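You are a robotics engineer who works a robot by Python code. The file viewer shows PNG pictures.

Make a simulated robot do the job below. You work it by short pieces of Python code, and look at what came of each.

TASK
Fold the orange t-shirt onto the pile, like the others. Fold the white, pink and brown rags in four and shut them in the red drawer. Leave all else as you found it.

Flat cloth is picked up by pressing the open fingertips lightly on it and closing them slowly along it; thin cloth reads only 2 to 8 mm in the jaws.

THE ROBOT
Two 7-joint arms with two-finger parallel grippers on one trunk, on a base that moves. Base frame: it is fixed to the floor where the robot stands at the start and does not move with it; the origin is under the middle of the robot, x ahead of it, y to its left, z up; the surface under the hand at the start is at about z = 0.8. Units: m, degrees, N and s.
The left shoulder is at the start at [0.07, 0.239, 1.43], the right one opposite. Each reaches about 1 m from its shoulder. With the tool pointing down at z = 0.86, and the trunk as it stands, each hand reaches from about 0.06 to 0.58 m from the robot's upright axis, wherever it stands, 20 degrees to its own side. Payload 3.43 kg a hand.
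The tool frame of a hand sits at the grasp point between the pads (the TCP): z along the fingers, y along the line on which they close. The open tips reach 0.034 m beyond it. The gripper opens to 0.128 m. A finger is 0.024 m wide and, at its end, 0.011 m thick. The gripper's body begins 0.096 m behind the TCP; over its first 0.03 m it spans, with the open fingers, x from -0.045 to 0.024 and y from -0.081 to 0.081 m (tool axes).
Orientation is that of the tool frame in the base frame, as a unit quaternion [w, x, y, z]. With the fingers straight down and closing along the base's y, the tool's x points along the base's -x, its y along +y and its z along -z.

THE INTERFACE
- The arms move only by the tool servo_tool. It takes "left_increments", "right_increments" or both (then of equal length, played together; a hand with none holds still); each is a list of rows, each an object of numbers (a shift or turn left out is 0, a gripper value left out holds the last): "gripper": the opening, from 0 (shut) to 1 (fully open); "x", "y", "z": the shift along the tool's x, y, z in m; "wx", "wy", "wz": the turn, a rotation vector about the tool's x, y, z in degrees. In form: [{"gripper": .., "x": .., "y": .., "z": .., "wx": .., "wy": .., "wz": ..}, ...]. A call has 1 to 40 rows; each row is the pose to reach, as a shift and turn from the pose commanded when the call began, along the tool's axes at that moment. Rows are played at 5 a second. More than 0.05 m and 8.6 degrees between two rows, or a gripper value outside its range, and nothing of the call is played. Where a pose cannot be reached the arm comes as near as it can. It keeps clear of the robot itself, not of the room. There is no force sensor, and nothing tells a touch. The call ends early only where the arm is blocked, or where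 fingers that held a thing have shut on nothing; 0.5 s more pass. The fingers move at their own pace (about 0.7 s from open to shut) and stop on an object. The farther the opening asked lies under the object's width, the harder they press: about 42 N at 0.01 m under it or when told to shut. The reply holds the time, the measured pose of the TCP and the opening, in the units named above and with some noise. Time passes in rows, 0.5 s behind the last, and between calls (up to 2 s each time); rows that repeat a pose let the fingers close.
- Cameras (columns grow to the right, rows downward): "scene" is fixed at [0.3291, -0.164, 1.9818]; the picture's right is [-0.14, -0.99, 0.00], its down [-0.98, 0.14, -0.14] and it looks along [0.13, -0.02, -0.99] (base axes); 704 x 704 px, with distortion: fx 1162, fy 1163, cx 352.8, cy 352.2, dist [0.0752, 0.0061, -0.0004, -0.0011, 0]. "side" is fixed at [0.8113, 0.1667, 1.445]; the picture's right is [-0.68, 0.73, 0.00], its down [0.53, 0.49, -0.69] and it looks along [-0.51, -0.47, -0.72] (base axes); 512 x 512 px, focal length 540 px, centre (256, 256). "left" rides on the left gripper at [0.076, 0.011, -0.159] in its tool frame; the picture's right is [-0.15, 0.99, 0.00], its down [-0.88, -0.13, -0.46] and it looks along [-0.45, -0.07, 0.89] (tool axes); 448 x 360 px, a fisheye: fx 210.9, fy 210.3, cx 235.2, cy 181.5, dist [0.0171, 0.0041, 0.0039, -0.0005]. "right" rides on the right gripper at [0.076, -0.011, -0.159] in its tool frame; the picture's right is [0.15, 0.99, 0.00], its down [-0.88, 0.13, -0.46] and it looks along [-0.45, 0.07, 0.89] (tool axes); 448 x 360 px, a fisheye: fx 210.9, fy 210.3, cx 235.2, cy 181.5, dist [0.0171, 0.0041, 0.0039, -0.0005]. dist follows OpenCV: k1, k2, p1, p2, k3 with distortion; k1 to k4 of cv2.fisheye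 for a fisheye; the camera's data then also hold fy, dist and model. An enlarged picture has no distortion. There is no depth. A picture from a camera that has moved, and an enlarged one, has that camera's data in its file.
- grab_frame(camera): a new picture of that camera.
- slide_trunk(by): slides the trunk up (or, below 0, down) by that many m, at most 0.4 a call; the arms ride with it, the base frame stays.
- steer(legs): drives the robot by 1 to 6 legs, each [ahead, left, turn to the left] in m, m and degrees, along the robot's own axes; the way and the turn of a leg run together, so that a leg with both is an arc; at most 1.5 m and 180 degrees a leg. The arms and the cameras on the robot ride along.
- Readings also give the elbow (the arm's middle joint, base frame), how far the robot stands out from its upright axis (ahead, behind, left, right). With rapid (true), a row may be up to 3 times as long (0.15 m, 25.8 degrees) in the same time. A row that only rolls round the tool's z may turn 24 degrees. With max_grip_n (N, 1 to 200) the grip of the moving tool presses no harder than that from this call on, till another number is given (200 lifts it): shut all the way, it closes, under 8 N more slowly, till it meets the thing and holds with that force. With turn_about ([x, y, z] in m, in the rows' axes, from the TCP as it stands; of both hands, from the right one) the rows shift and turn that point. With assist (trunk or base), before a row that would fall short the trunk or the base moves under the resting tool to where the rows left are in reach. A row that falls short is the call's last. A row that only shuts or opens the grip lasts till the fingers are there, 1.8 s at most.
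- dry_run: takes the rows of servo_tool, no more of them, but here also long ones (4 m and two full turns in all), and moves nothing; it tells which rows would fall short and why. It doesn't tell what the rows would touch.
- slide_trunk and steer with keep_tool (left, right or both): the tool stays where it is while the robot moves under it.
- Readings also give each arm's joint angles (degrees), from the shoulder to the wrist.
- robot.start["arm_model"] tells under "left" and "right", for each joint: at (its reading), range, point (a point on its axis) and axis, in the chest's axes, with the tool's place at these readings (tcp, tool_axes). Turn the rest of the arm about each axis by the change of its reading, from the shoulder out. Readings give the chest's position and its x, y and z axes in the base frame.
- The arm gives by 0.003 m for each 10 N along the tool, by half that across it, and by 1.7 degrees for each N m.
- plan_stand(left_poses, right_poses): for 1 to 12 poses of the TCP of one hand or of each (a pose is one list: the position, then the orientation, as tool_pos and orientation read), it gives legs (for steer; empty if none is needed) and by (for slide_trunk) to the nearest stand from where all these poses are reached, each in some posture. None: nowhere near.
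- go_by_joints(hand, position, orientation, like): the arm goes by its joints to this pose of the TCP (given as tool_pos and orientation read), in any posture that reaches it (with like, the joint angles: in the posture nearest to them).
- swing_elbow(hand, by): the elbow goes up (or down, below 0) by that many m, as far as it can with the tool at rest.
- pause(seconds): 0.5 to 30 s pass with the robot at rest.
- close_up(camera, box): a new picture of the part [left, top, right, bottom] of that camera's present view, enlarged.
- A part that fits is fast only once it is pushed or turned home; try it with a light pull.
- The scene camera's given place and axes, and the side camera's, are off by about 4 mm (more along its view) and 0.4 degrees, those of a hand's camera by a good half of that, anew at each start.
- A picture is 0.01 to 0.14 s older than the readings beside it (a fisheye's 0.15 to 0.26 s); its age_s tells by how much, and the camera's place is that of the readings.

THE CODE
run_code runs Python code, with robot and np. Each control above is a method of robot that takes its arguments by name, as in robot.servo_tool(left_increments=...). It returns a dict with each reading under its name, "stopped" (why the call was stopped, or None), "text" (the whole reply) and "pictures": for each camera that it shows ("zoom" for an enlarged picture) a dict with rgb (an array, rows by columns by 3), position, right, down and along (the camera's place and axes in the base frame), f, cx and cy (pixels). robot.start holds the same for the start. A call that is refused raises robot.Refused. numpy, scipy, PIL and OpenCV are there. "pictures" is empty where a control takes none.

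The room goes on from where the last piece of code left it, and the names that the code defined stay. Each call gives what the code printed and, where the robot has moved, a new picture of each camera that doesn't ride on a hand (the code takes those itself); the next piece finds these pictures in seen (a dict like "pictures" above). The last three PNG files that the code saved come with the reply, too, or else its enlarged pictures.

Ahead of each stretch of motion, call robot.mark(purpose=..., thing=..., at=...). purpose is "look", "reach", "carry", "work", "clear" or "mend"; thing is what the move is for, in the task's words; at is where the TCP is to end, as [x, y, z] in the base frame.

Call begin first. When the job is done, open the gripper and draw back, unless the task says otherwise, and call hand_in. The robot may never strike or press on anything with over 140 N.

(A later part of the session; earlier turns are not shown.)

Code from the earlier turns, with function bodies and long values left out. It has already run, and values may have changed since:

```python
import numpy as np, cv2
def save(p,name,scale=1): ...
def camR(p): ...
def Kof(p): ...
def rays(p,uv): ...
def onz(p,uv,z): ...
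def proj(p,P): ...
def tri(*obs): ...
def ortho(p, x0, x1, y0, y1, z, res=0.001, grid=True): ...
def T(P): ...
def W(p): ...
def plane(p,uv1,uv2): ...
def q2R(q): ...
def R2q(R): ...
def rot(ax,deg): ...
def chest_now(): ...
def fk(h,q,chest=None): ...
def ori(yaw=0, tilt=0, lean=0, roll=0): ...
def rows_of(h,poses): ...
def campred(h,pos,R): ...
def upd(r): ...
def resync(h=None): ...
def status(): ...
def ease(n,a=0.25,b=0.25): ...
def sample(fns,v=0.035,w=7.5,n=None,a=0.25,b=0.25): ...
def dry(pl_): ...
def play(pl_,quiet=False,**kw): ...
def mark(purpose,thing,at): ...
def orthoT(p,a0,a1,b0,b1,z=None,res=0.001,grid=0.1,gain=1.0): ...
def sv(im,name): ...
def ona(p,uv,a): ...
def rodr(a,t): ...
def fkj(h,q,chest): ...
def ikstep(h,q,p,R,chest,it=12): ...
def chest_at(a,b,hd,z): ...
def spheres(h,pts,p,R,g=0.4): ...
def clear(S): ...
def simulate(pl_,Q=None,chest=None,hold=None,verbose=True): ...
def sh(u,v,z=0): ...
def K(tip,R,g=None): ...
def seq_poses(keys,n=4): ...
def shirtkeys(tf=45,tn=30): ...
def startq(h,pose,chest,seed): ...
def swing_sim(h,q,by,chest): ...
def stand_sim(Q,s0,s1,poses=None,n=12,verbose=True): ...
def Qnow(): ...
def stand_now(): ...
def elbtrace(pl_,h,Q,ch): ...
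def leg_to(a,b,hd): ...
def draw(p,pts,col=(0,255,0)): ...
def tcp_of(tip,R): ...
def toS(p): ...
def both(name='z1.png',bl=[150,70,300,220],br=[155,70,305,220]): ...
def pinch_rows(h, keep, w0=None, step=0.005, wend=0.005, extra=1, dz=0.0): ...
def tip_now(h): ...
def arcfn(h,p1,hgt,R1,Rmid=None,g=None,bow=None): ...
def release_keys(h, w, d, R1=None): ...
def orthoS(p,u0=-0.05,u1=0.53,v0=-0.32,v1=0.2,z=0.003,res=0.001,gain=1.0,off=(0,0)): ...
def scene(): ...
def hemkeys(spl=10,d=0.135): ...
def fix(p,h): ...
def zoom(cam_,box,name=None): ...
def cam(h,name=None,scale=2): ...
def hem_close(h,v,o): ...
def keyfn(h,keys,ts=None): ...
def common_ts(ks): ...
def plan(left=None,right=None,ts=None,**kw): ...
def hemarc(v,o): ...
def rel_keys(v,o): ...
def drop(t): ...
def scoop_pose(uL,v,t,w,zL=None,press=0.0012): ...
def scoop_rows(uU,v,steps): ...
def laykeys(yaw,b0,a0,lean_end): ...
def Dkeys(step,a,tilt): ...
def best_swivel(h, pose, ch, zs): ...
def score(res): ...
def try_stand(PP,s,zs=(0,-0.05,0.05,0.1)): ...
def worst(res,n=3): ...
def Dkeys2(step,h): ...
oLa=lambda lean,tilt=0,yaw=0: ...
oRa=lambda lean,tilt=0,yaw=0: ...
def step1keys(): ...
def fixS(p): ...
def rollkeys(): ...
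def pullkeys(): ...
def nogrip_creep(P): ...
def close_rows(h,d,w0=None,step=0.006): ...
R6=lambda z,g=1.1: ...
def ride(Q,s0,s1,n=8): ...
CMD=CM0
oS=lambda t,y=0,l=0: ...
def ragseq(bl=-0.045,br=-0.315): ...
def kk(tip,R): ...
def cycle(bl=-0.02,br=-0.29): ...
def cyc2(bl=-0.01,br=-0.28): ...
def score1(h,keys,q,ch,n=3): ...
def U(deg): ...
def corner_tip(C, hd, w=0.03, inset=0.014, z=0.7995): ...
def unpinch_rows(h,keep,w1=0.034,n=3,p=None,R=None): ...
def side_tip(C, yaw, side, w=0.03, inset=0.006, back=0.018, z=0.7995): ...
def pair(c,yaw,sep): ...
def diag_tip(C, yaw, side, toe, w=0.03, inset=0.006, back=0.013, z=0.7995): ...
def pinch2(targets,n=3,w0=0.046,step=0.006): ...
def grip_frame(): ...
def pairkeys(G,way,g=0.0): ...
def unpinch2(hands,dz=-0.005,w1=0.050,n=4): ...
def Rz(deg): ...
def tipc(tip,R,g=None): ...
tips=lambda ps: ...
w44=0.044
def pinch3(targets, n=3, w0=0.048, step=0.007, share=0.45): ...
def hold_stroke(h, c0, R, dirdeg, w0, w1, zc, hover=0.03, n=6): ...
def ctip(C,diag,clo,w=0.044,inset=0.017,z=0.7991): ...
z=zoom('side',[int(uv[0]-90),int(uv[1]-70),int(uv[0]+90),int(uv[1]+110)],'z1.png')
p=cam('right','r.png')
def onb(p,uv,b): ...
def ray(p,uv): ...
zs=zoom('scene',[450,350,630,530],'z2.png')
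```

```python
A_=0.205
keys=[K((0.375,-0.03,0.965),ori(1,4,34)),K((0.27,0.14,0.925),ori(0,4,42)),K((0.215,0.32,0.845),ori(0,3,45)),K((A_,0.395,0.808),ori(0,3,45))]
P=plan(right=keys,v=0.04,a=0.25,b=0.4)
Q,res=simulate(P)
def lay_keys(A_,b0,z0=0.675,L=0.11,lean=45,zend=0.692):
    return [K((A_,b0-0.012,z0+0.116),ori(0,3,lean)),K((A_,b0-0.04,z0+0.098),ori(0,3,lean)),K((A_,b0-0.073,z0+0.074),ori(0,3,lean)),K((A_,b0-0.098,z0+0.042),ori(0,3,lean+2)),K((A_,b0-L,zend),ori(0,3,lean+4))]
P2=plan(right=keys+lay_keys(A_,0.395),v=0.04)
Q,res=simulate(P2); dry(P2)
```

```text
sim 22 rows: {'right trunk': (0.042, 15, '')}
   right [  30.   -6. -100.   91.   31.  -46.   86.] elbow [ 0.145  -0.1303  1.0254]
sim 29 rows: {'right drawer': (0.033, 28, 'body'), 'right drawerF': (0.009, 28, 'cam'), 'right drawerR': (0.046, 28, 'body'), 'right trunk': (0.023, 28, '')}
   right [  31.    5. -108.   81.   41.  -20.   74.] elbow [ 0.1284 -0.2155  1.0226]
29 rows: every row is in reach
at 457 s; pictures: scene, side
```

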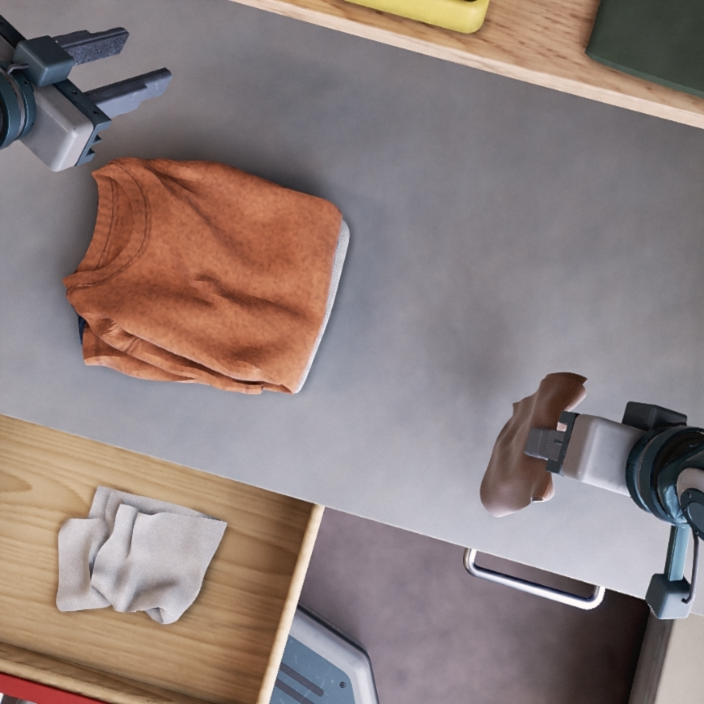

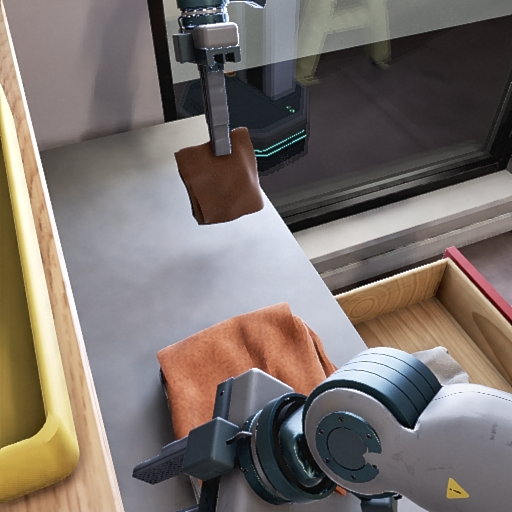

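```python
A_=0.213
keys=[K((0.375,-0.03,0.965),ori(1,4,34)),K((0.275,0.14,0.925),ori(0,4,41)),K((0.225,0.315,0.848),ori(0,3,43)),K((A_,0.392,0.81),ori(0,3,43))]
P=plan(right=keys,v=0.04,a=0.25,b=0.4)
def lay_keys(A_,b0,z0=0.675,L=0.11,lean=43,zend=0.692,tl=3):
    return [K((A_,b0-0.012,z0+0.116),ori(0,tl,lean)),K((A_,b0-0.04,z0+0.098),ori(0,tl,lean)),K((A_,b0-0.073,z0+0.074),ori(0,tl,lean)),K((A_,b0-0.098,z0+0.042),ori(0,tl,lean)),K((A_,b0-L,zend),ori(0,tl,lean))]
Q,res=simulate(plan(right=keys+lay_keys(A_,0.392),v=0.04))
mark('carry','brown rag',(A_,0.26,0.716))
r=play(P)
p=cam('right','r.png'); zr=zoom('right',[150,50,300,200],'z1.png')
```

```text
sim 29 rows: {'right drawer': (0.048, 28, 'body'), 'right drawerF': (0.025, 28, 'cam'), 'right trunk': (0.033, 28, '')}
   right [  31.    4. -106.   83.   37.  -29.   77.] elbow [ 0.1325 -0.2069  1.0233]
t 461.4 stopped None robot [-0.0689  0.0982] -17.6 chest z 1.3939
  left tcp [0.6864 0.2963 0.9638] cmd [0.6871 0.2968 0.9626] rerr 0.2 w 0.044 elb [0.3326 0.6133 1.244 ] [43.3, 63.4, -67.3, 101.3, 38.3, -39.1, 42.9]
  right tcp [0.2127 0.369  0.8353] cmd [0.2137 0.3688 0.8349] rerr 0.4 w 0.0033 elb [ 0.1521 -0.127   1.03  ] [30.7, -7.5, -100.4, 90.3, 31.0, -48.3, 86.9]
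at 462 s; pictures: scene, side, r.png, z1.png
```

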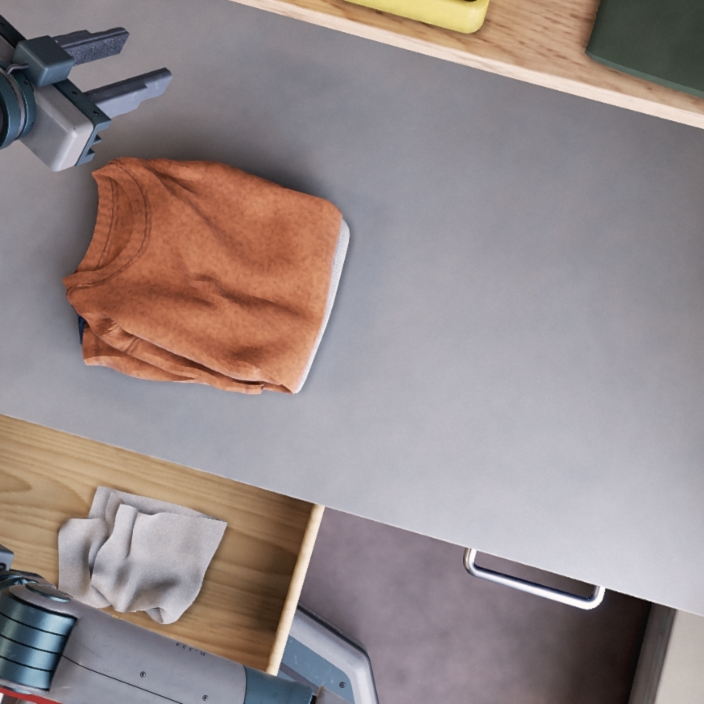

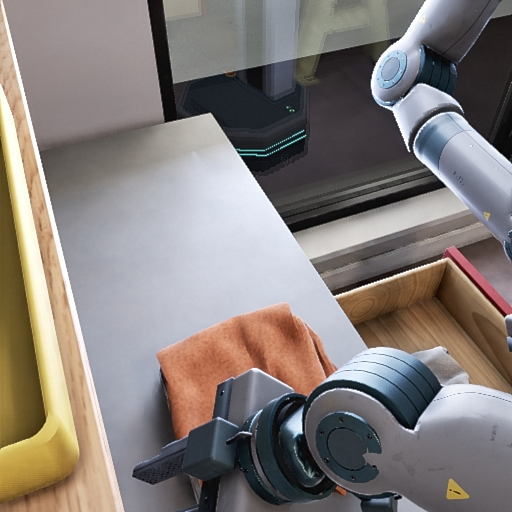

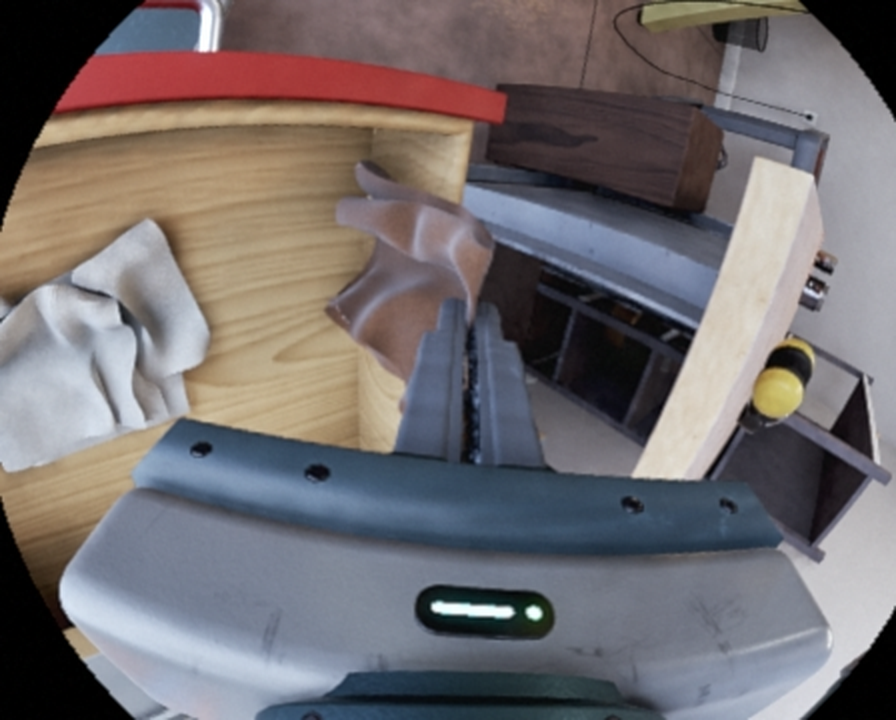

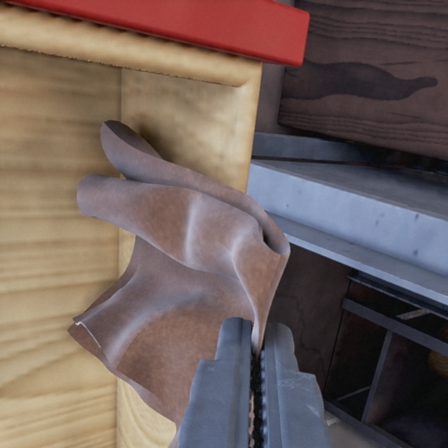

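```python
for uv in [(326,308),(338,213),(358,167)]:
    print(uv,T(onz(p,[np.array(uv)/2],0.70))[0])
P=plan(right=lay_keys(A_,0.39,L=0.113),v=0.016,a=0.2,b=0.25); print(len(P['right']))
r=play(P)
p=cam('right','r.png'); zr=zoom('right',[150,50,300,200],'z1.png')
```

```text
(326, 308) [0.2475 0.3683 0.7   ]
(338, 213) [0.1826 0.3756 0.7   ]
(358, 167) [0.1532 0.3876 0.7   ]
14
t 465.1 stopped None robot [-0.0689  0.0982] -17.6 chest z 1.3936
  left tcp [0.6863 0.2964 0.9638] cmd [0.6871 0.2968 0.9626] rerr 0.2 w 0.044 elb [0.3326 0.6133 1.244 ] [43.3, 63.5, -67.3, 101.2, 38.4, -39.0, 42.8]
  right tcp [0.2125 0.2538 0.7173] cmd [0.2137 0.2538 0.7169] rerr 0.4 w 0.0033 elb [ 0.1269 -0.2127  1.02  ] [30.6, 4.3, -105.4, 82.9, 36.3, -29.7, 77.1]
at 465 s; pictures: scene, side, r.png, z1.png
```

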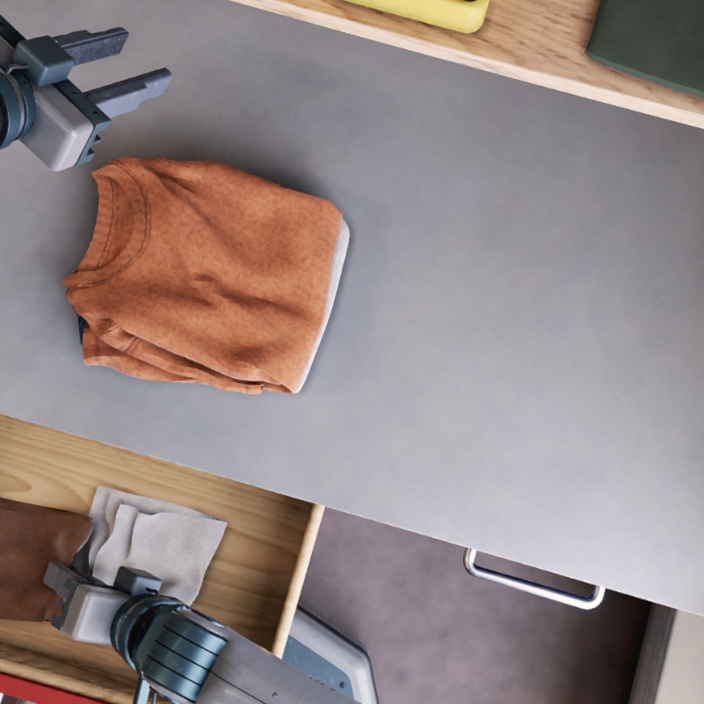

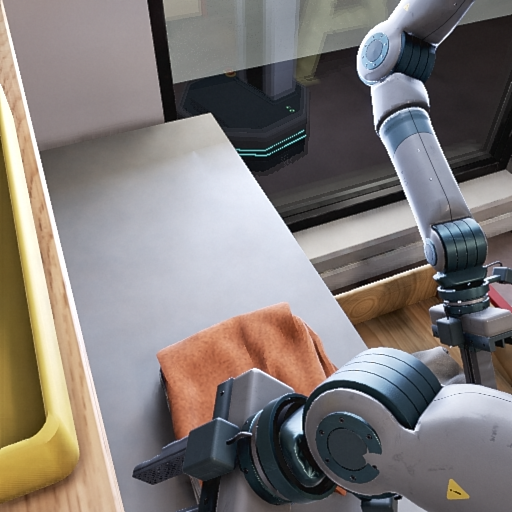

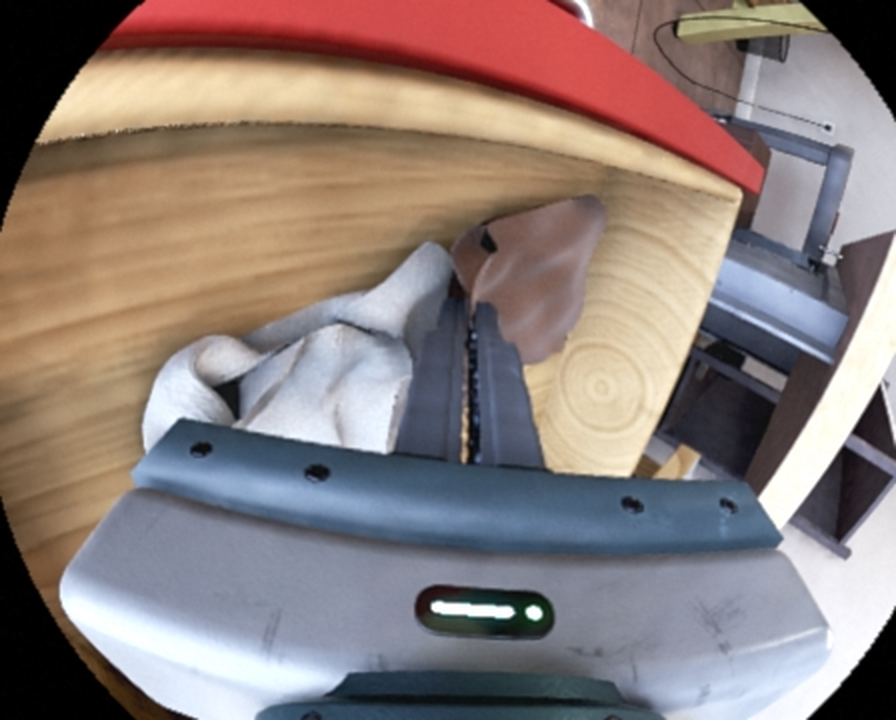

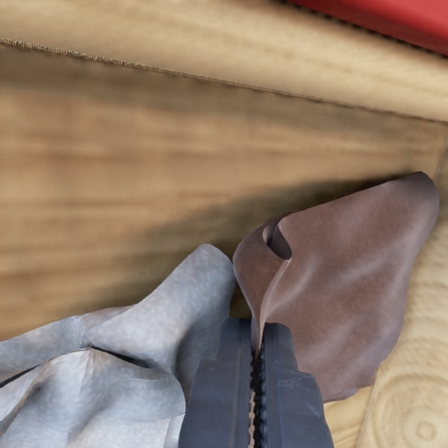

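```python
zs=zoom('scene',[0,470,170,640],'z2.png')
zr=zoom('right',[205,85,315,195],'z1.png')
sv(orthoT(zr,0.1,0.32,0.2,0.45,z=0.683,res=0.0004,grid=0.05,gain=1.3),'o.png')
```

```text
at 465 s; pictures: z2.png, z1.png, o.png
```

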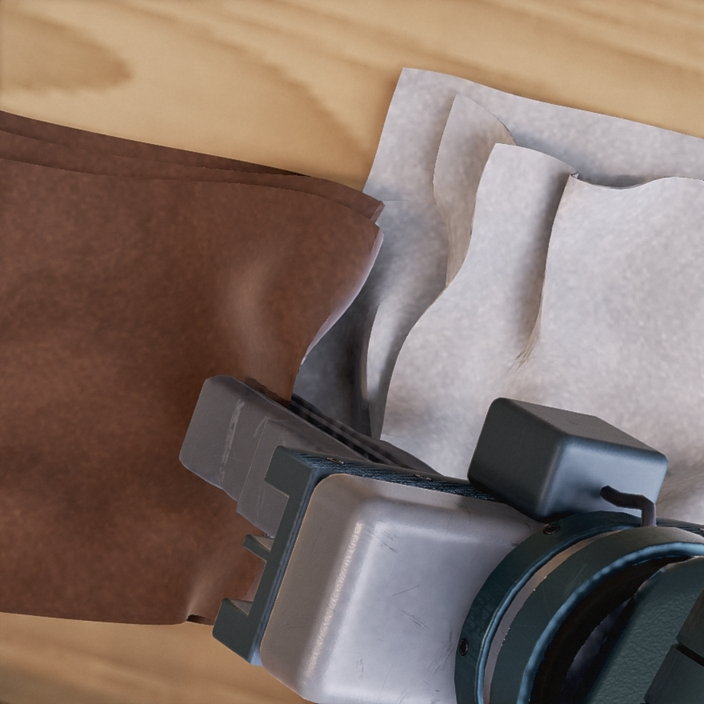

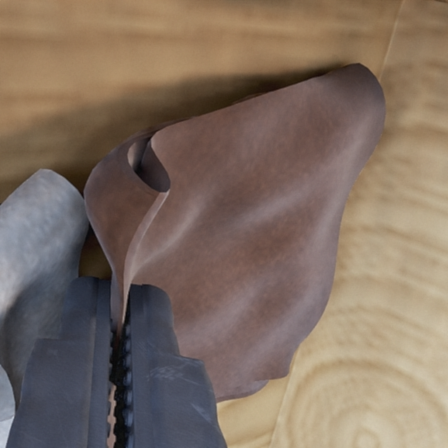

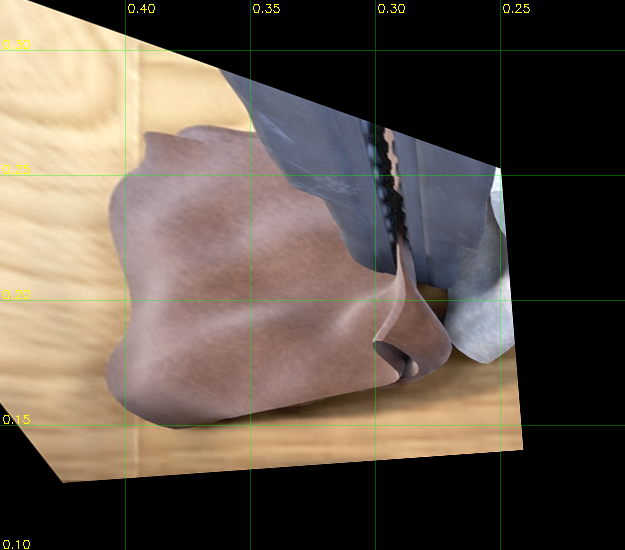

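```python
p0,R_=CMD['right']
rr=unpinch_rows('right',U(-90),w1=0.022,n=2)
zt=R_[:,2]
pe=rr[-1][0]
rows=[(p0,R_,rr[0][2])]+[(rr[0][0],R_,rr[1][2]),(rr[1][0],R_,rr[1][2])]
for d in (0.008,0.022,0.04,0.058,0.072,0.08):
    rows.append((pe-zt*d+np.array([0,0,max(0,d-0.04)*0.5]),R_,0.022/0.128))
P={'right':rows}; Q,res=simulate(P)
mark('clear','brown rag',T(rows[-1][0]))
r=play(P)
p=cam('right','r.png'); zs=zoom('scene',[0,460,240,700],'z2.png')
zr=zoom('right',[160,70,300,210],'z1.png')
```

```text
sim 9 rows: {'right drawer': (0.048, 0, 'body'), 'right drawerF': (0.025, 0, 'cam'), 'right drawerR': (0.046, 5, 'body'), 'right trunk': (0.026, 8, '')}
   right [  35.   13. -102.  103.   35.  -40.   82.] elbow [ 0.1338 -0.2805  1.045 ]
t 467.6 stopped None robot [-0.0689  0.0982] -17.6 chest z 1.3943
  left tcp [0.6863 0.2963 0.9637] cmd [0.6871 0.2968 0.9626] rerr 0.2 w 0.044 elb [0.3326 0.6133 1.244 ] [43.3, 63.4, -67.3, 101.1, 38.3, -38.9, 42.8]
  right tcp [0.2089 0.2058 0.8023] cmd [0.2096 0.2062 0.8018] rerr 0.3 w 0.0222 elb [ 0.1306 -0.2823  1.0421] [34.7, 13.1, -102.0, 102.8, 34.7, -40.2, 82.0]
at 468 s; pictures: scene, side, r.png, z2.png, z1.png
```

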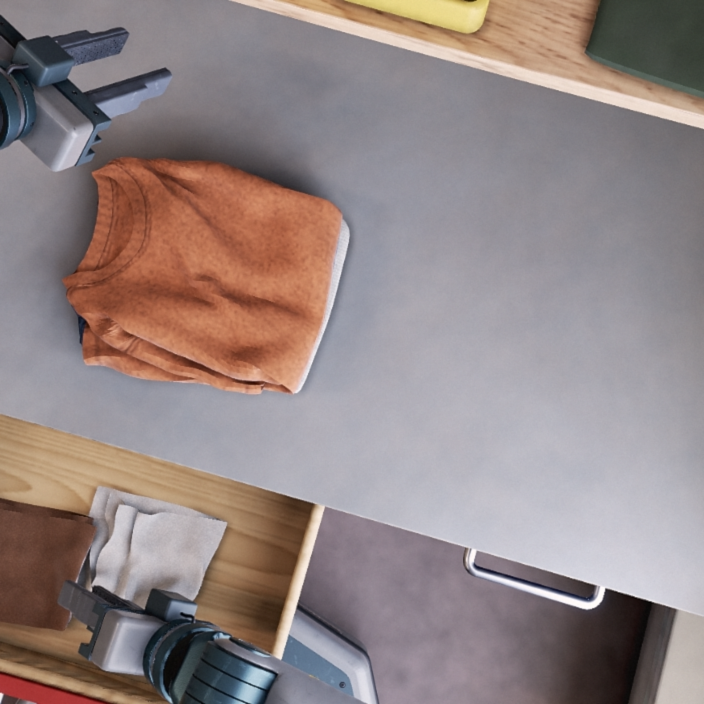

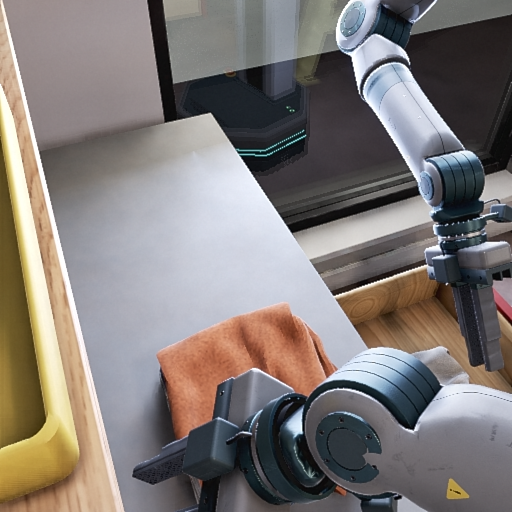

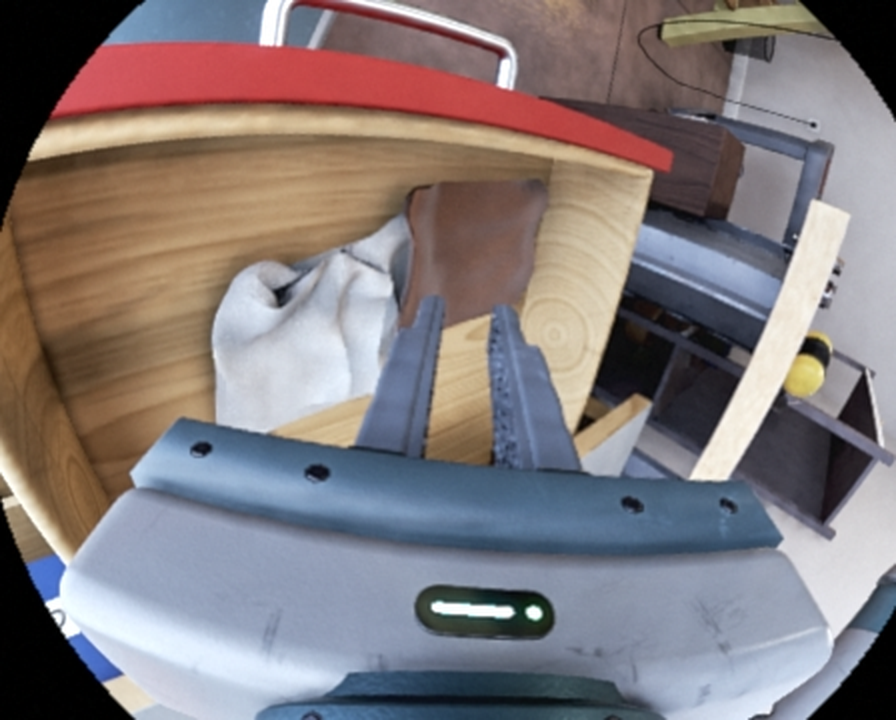

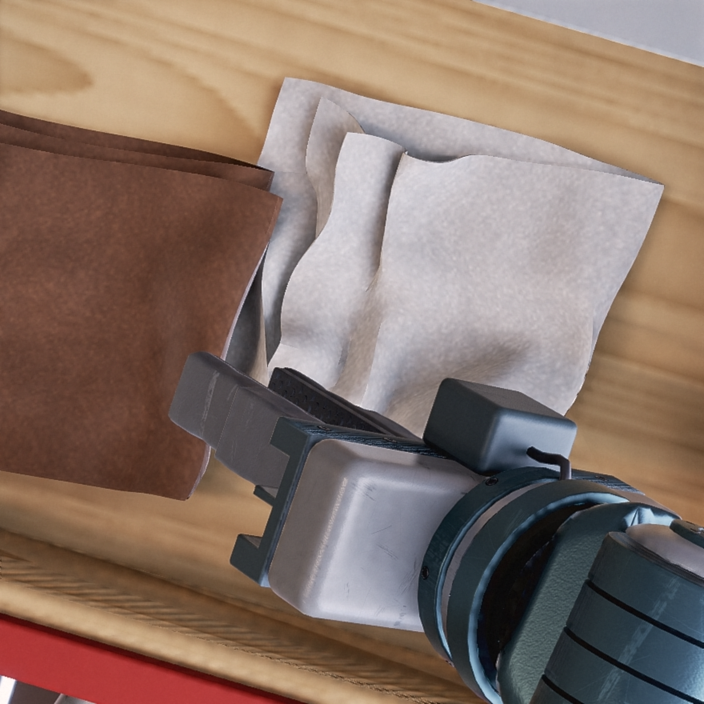

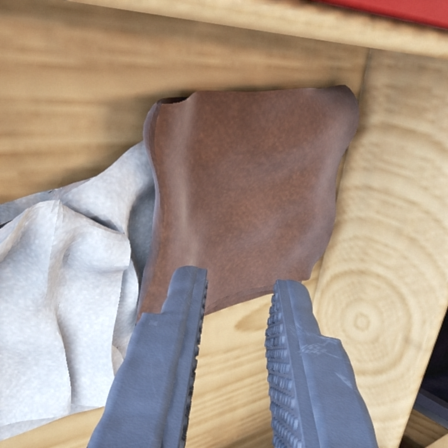

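```python
pl=cam('left','l.png'); zl=zoom('left',[260,55,400,195],'z1.png')
sv(orthoT(zl,0.78,1.06,0.24,0.56,z=0.803,res=0.0004,grid=0.05,gain=1.2),'o.png')
```

```text
at 468 s; pictures: l.png, z1.png, o.png
```

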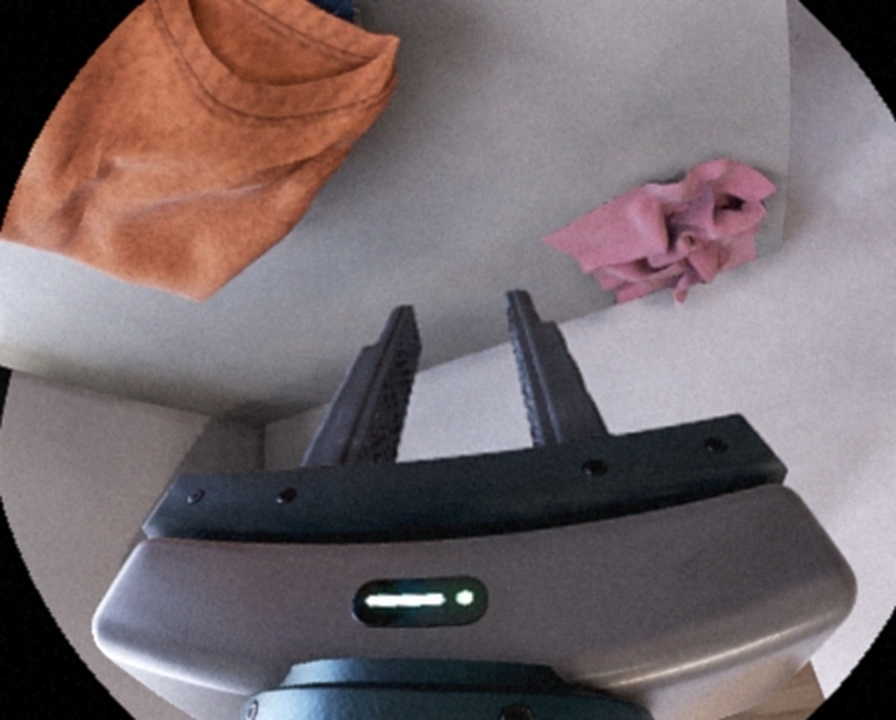

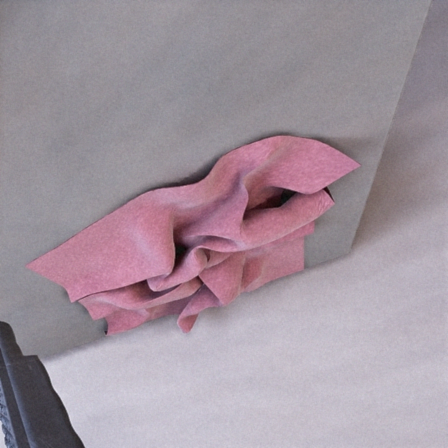

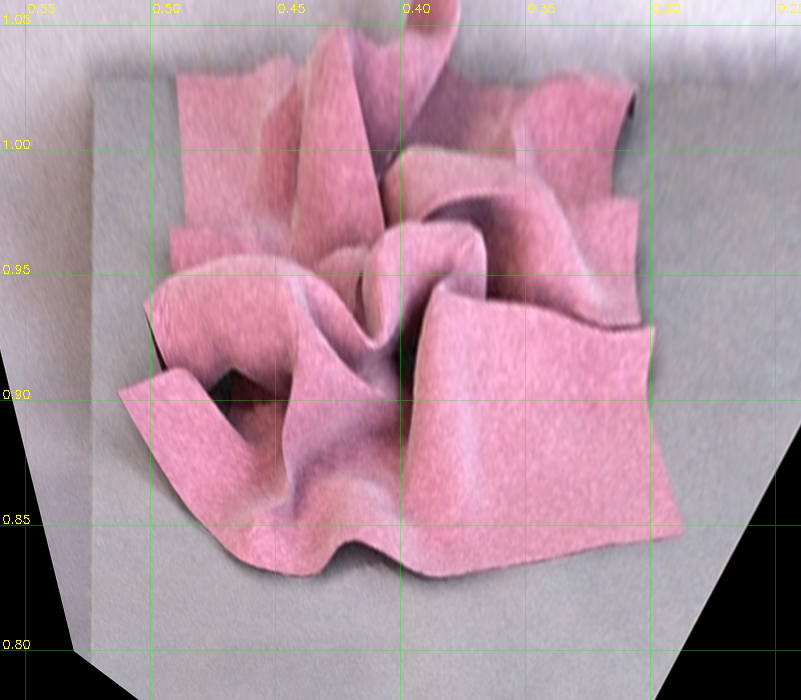

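```python
Cp=T(onz(zl,[(26,267)],0.8025))[0]; print(Cp)
ch=chest_now(); print(ch)
for yaw,tl in [(-33,42),(-33,36),(-33,48),(-25,42),(-40,42)]:
  for dz in (0,-0.04,-0.08):
    R_=ori(yaw,tl); tp=ctip(Cp,57,yaw+90)
    P=plan(left=[K((0.80,0.305,0.86),R_,w44/0.128 if w44<0.1 else w44),K(tp,R_)])
    c2=(np.array(ch[0])+np.array([0,0,dz]),)+tuple(ch[1:])
    Q,res=simulate(P,chest=c2,verbose=False)
    print(yaw,tl,dz,res['left ik'],res['left shelf'],res['left pile'],res['left lim'],Q['left'].round(0))
R_=ori(-33,42); tp=ctip(Cp,57,57); print(tp,w44)
dry(plan(left=[K((0.80,0.305,0.86),R_),K(tp,R_)]))
```

```text
[0.8497 0.2868 0.8025]
(array([-0.0174,  0.1197,  1.3943]), array([[ 0.7479,  0.6638,  0.0033],
       [-0.6638,  0.7479, -0.0007],
       [-0.003 , -0.0016,  1.    ]]))
-33 42 0 (-0.0, 7, '') (0.038, 3, 'wrist') (0.074, 4, 'body') (14.633, 7, 'j4') [ 53.  29. -61.  17. 113. -32. -62.]
-33 42 -0.04 (-0.0, 7, '') (0.038, 3, 'wrist') (0.074, 4, 'body') (34.744, 7, 'j4') [ 53.  39. -68.  37. 102. -29. -39.]
-33 42 -0.08 (-0.0, 7, '') (0.038, 3, 'wrist') (0.074, 4, 'body') (39.157, 0, 'j4') [ 55.  43. -69.  47.  93. -30. -27.]
-33 36 0 (-0.005, 7, '') (0.015, 3, 'wrist') (0.088, 4, 'body') (11.283, 7, 'j4') [ 56.  27. -63.  13. 105. -36. -54.]
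-33 36 -0.04 (-0.0, 7, '') (0.015, 3, 'wrist') (0.088, 4, 'body') (29.418, 7, 'j4') [ 56.  36. -67.  31.  96. -36. -36.]
-33 36 -0.08 (-0.0, 7, '') (0.015, 3, 'wrist') (0.088, 4, 'body') (39.359, 0, 'j4') [ 57.  41. -68.  42.  89. -38. -25.]
-33 48 0 (-0.0, 7, '') (0.059, 0, 'body') (0.06, 4, 'body') (19.986, 7, 'j4') [ 49.  32. -57.  22. 120. -28. -70.]
-33 48 -0.04 (-0.0, 7, '') (0.059, 0, 'body') (0.06, 4, 'body') (37.258, 7, 'j4') [ 50.  40. -66.  39. 112. -23. -49.]
-33 48 -0.08 (-0.0, 7, '') (0.059, 0, 'body') (0.06, 4, 'body') (38.961, 0, 'j4') [ 53.  45. -70.  49. 102. -22. -34.]
-25 42 0 (-0.0, 7, '') (0.044, 3, 'wrist') (0.074, 5, 'cam') (31.843, 7, 'j4') [ 52.  36. -72.  34.  97. -21. -27.]
-25 42 -0.04 (-0.0, 7, '') (0.044, 3, 'wrist') (0.074, 5, 'cam') (42.077, 0, 'j4') [ 53.  41. -74.  45.  83. -23.  -9.]
-25 42 -0.08 (-0.0, 7, '') (0.044, 3, 'wrist') (0.074, 5, 'cam') (38.866, 0, 'j4') [ 55.  45. -72.  54.  75. -27.  -0.]
-40 42 0 (-0.025, 7, '') (0.031, 3, 'wrist') (0.075, 4, 'body') (5.703, 7, 'j4') [ 55.  26. -56.   8. 118. -40. -78.]
-40 42 -0.04 (-0.0, 7, '') (0.031, 3, 'wrist') (0.075, 4, 'body') (21.165, 7, 'j4') [ 55.  34. -62.  23. 112. -38. -63.]
-40 42 -0.08 (-0.0, 7, '') (0.031, 3, 'wrist') (0.075, 4, 'body') (35.855, 7, 'j4') [ 55.  40. -65.  38. 104. -36. -48.]
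[0.871  0.3195 0.7991] 0.044
8 rows: every row is in reach
at 468 s; pictures: scene, side
```

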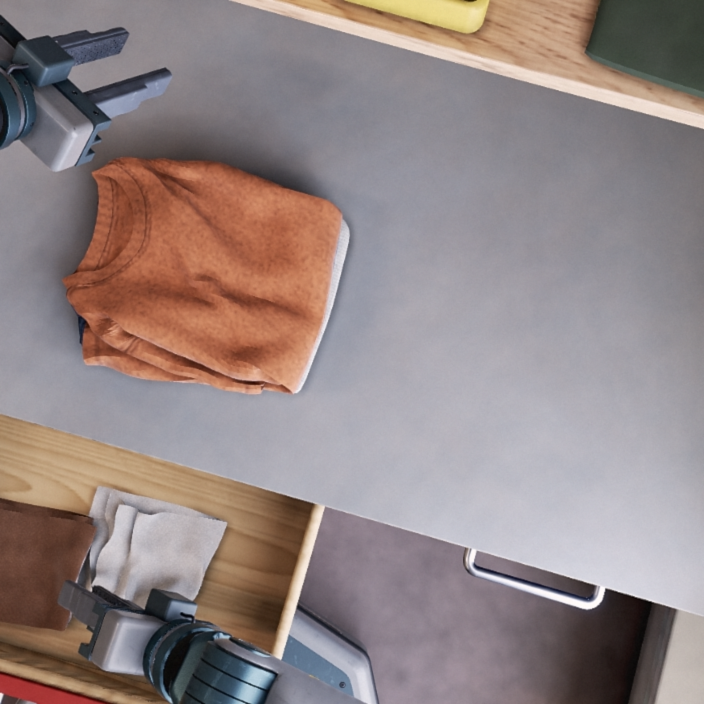

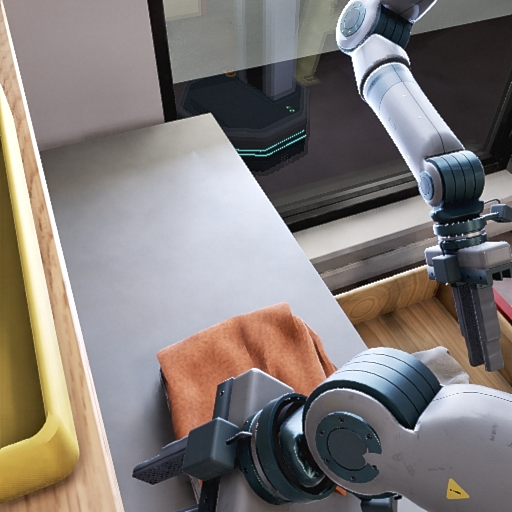

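```python
Rp=ori(-27,43); tp=ctip(Cp,57,63); print(tp)
hv=tp+np.array([-0.02,0.004,0.03])
PL=[K((0.775,0.305,0.865),Rp,0.044/0.128),K(hv,Rp,0.044/0.128)]
PR=[K((0.205,0.06,0.835),ori(14,8,22),0.044/0.128),K((0.19,-0.15,0.80),ori(30,12),0.044/0.128)]
P=plan(left=PL,right=PR,v=0.045,a=0.3,b=0.4)
Q,res=simulate(P); print(res['left shelf'],res['right drawerR'],res['right drawerF'])
dry(P)
```

```text
[0.869  0.3207 0.7991]
sim 11 rows: {'left shelf': (0.049, 10, 'fore'), 'right lim': (13.945, 8, 'j4'), 'right trunk': (0.028, 0, '')}
   left [ 53.  44. -80.  50.  87. -18. -10.] elbow [0.4085 0.4956 1.2008]
   right [  58.   42. -121.  129.   24.  -65.   61.] elbow [ 0.1115 -0.4802  1.2043]
(0.049, 10, 'fore') (0.065, 0, 'body') (0.084, 0, 'body')
11 rows: every row is in reach
at 468 s; pictures: scene, side
```

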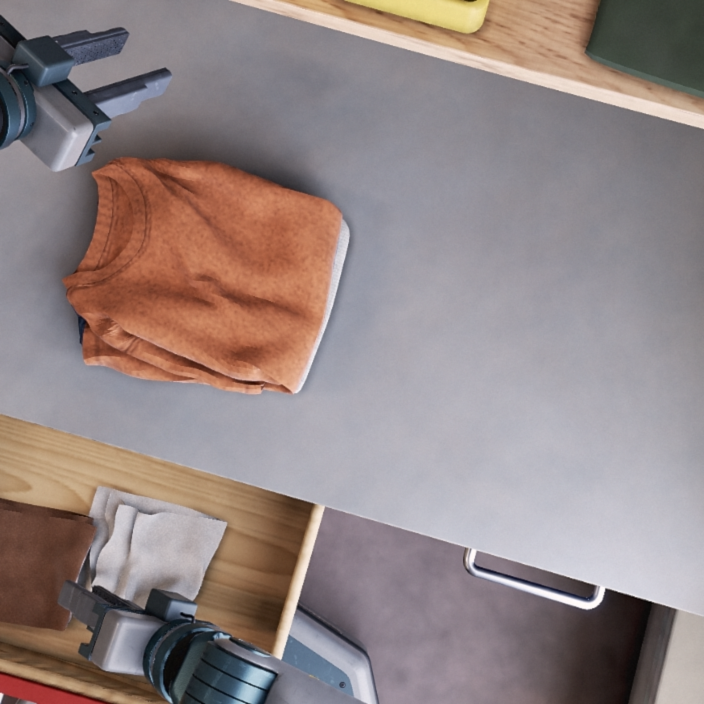

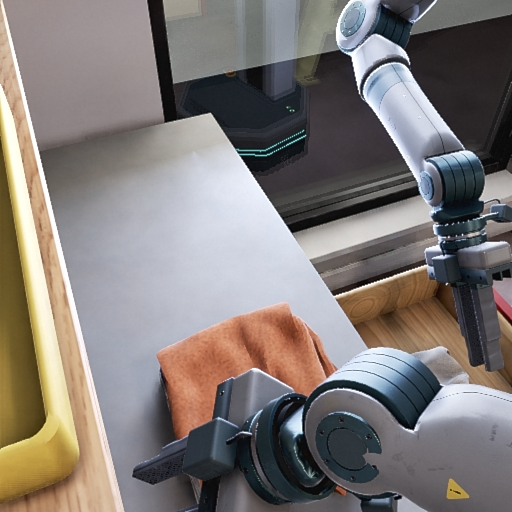

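```python
PR=[K((0.21,0.06,0.83),ori(14,8,22),0.044/0.128),K((0.19,-0.15,0.79),ori(30,12),0.044/0.128)]
P=plan(left=PL,right=PR,v=0.045,a=0.3,b=0.4)
mark('reach','pink rag',tcp_of(tp,Rp))
r=play(P)
pl2=cam('left','l.png'); zl2=zoom('left',[170,60,330,220],'z1.png')
sv(orthoT(zl2,0.80,0.96,0.24,0.42,z=0.8025,res=0.0003,grid=0.02,gain=1.2),'o.png')
```

```text
t 471.0 stopped None robot [-0.069   0.0982] -17.6 chest z 1.3938
  left tcp [0.8347 0.3309 0.8628] cmd [0.8355 0.3315 0.8615] rerr 0.1 w 0.044 elb [0.4054 0.4946 1.201 ] [52.7, 44.6, -78.0, 50.9, 85.5, -19.0, -9.0]
  right tcp [ 0.1926 -0.1483  0.8252] cmd [ 0.1932 -0.1482  0.8255] rerr 0.2 w 0.044 elb [ 0.115  -0.4799  1.197 ] [57.8, 40.8, -122.1, 127.9, 22.8, -63.9, 62.4]
at 471 s; pictures: scene, side, l.png, z1.png, o.png
```

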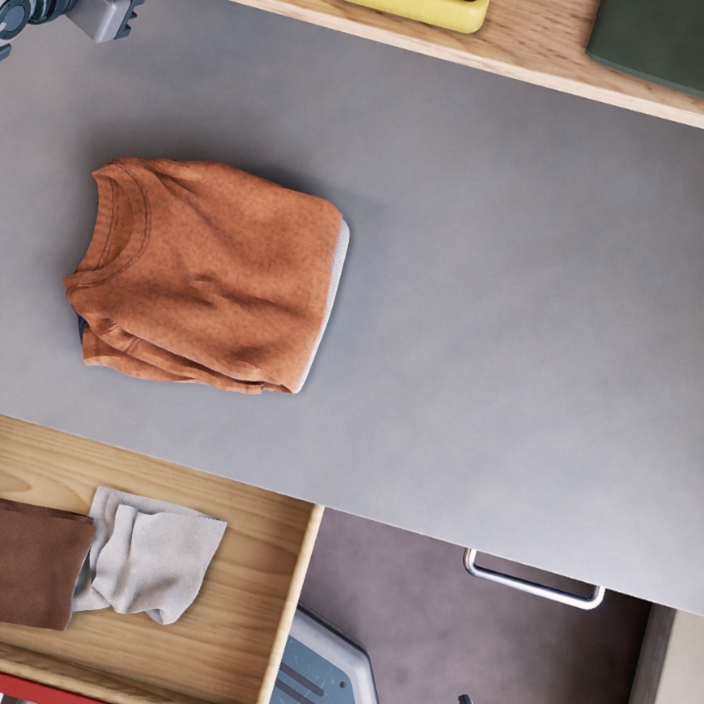

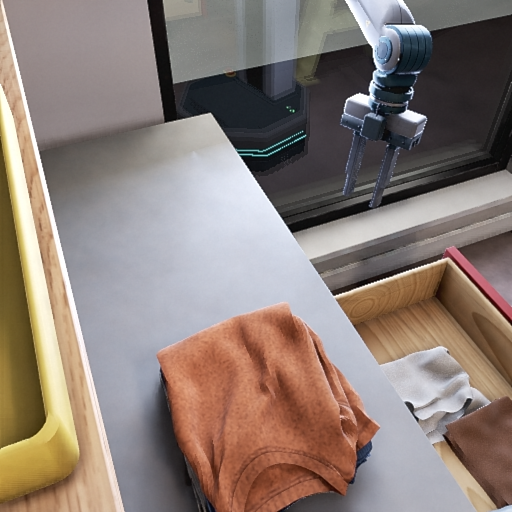

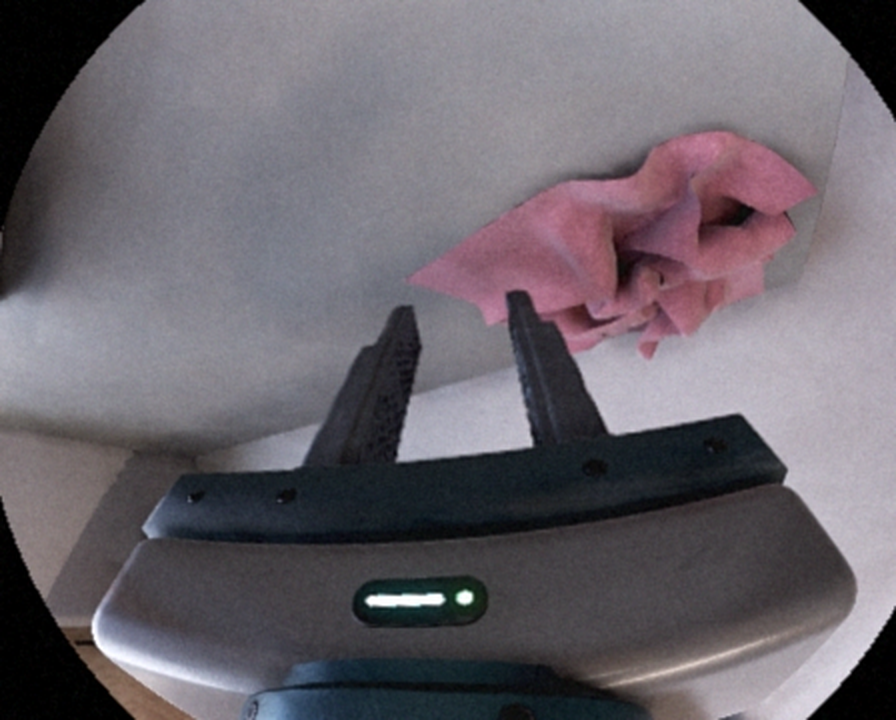

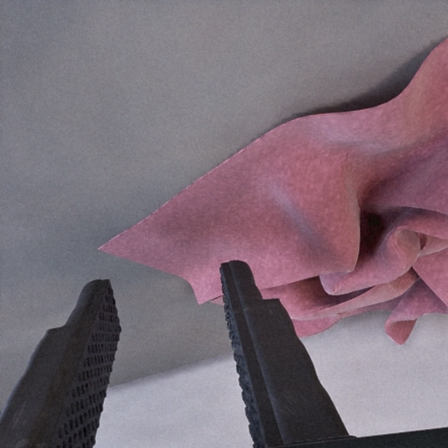

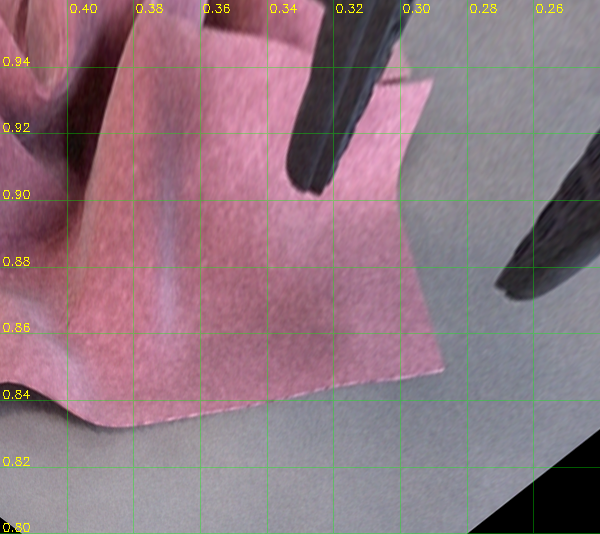

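```python
tp=ctip((0.849,0.287),57,63)
P=pinch3({'left':(tp,Rp,U(63))},n=3,w0=0.044,step=0.006,share=0.75)
Q,res=simulate(P)
r=play(P)
pl2=cam('left','l.png'); zl2=zoom('left',[170,60,330,220],'z1.png')
```

```text
sim 11 rows: {}
   left [ 51.  33. -63.  26. 106. -25. -46.] elbow [0.4195 0.4223 1.168 ]
t 473.5 stopped None robot [-0.069   0.0982] -17.6 chest z 1.3937
  left tcp [0.8617 0.3403 0.834 ] cmd [0.8617 0.3414 0.8327] rerr 0.5 w 0.0019 elb [0.417  0.4221 1.169 ] [50.5, 33.6, -61.8, 26.9, 104.7, -25.6, -45.6]
  right tcp [ 0.1926 -0.1484  0.8248] cmd [ 0.1932 -0.1482  0.8255] rerr 0.2 w 0.044 elb [ 0.1159 -0.4795  1.197 ] [57.8, 40.8, -122.1, 127.8, 22.8, -63.9, 62.4]
at 474 s; pictures: scene, side, l.png, z1.png
```

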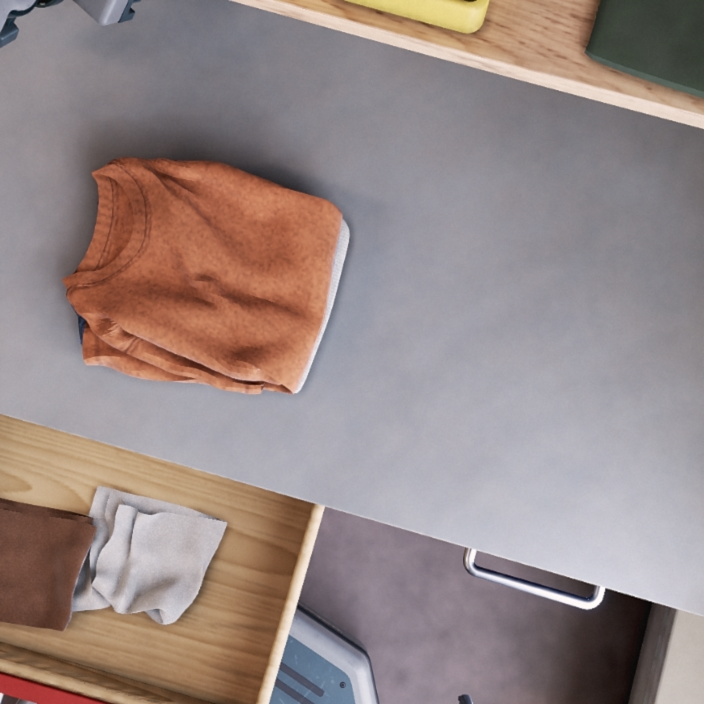

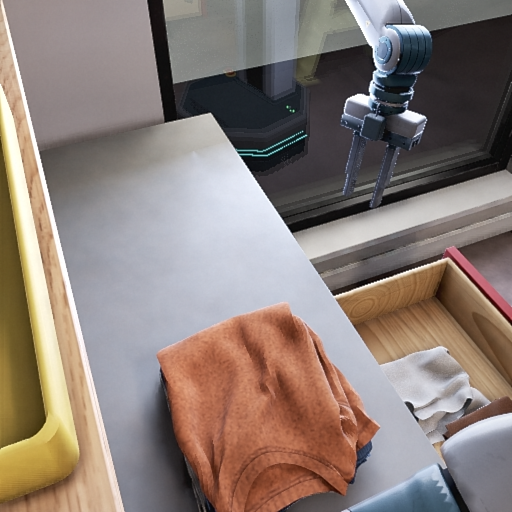

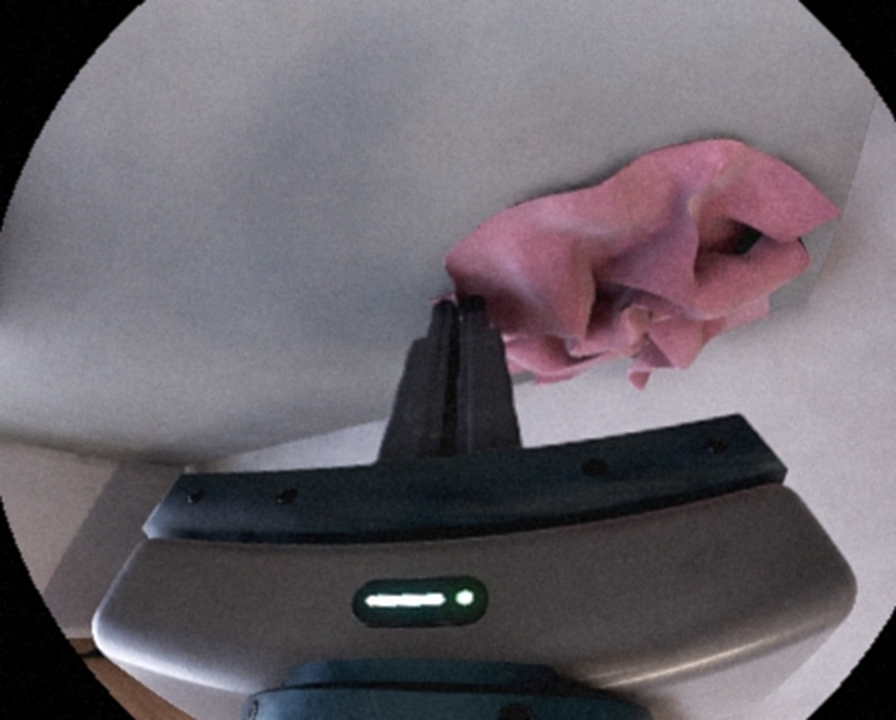

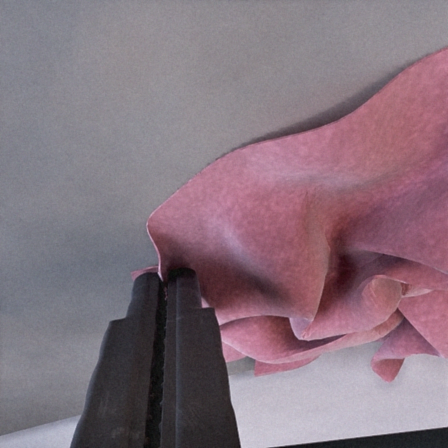

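```python
kd=[K((0.85,0.29,0.818),ori(-27,44),0),K((0.80,0.19,0.835),ori(-28,44,-3),0),K((0.757,0.07,0.842),ori(-30,44,-6),0),K((0.735,-0.05,0.84),ori(-34,43,-7),0)]
kd2=[K((0.705,-0.17,0.83),ori(-38,40,-5),0),K((0.675,-0.225,0.825),ori(-43,35,-3),0),K((0.56,-0.265,0.818),ori(-52,25),0),K((0.41,-0.245,0.806),ori(-60,17),0)]
P=plan(left=kd+kd2,v=0.035); Q,res=simulate(P); print({k:v for k,v in res.items() if k in('left shelf','left pile','arms','left ik','left lim')})
r_=dry(P)
```

```text
sim 34 rows: {'left pile': (0.021, 6, 'cam')}
   left [ 54.  -4. -90.  70.  44. -67.  38.] elbow [0.3774 0.1489 1.1409]
{'left ik': (-0.0, 33, ''), 'left lim': (16.121, 25, 'j2'), 'left pile': (0.021, 6, 'cam'), 'left shelf': (0.061, 4, 'fore'), 'arms': (0.078, 33, 'body/body')}
34 rows: every row is in reach
at 474 s; pictures: scene, side
```

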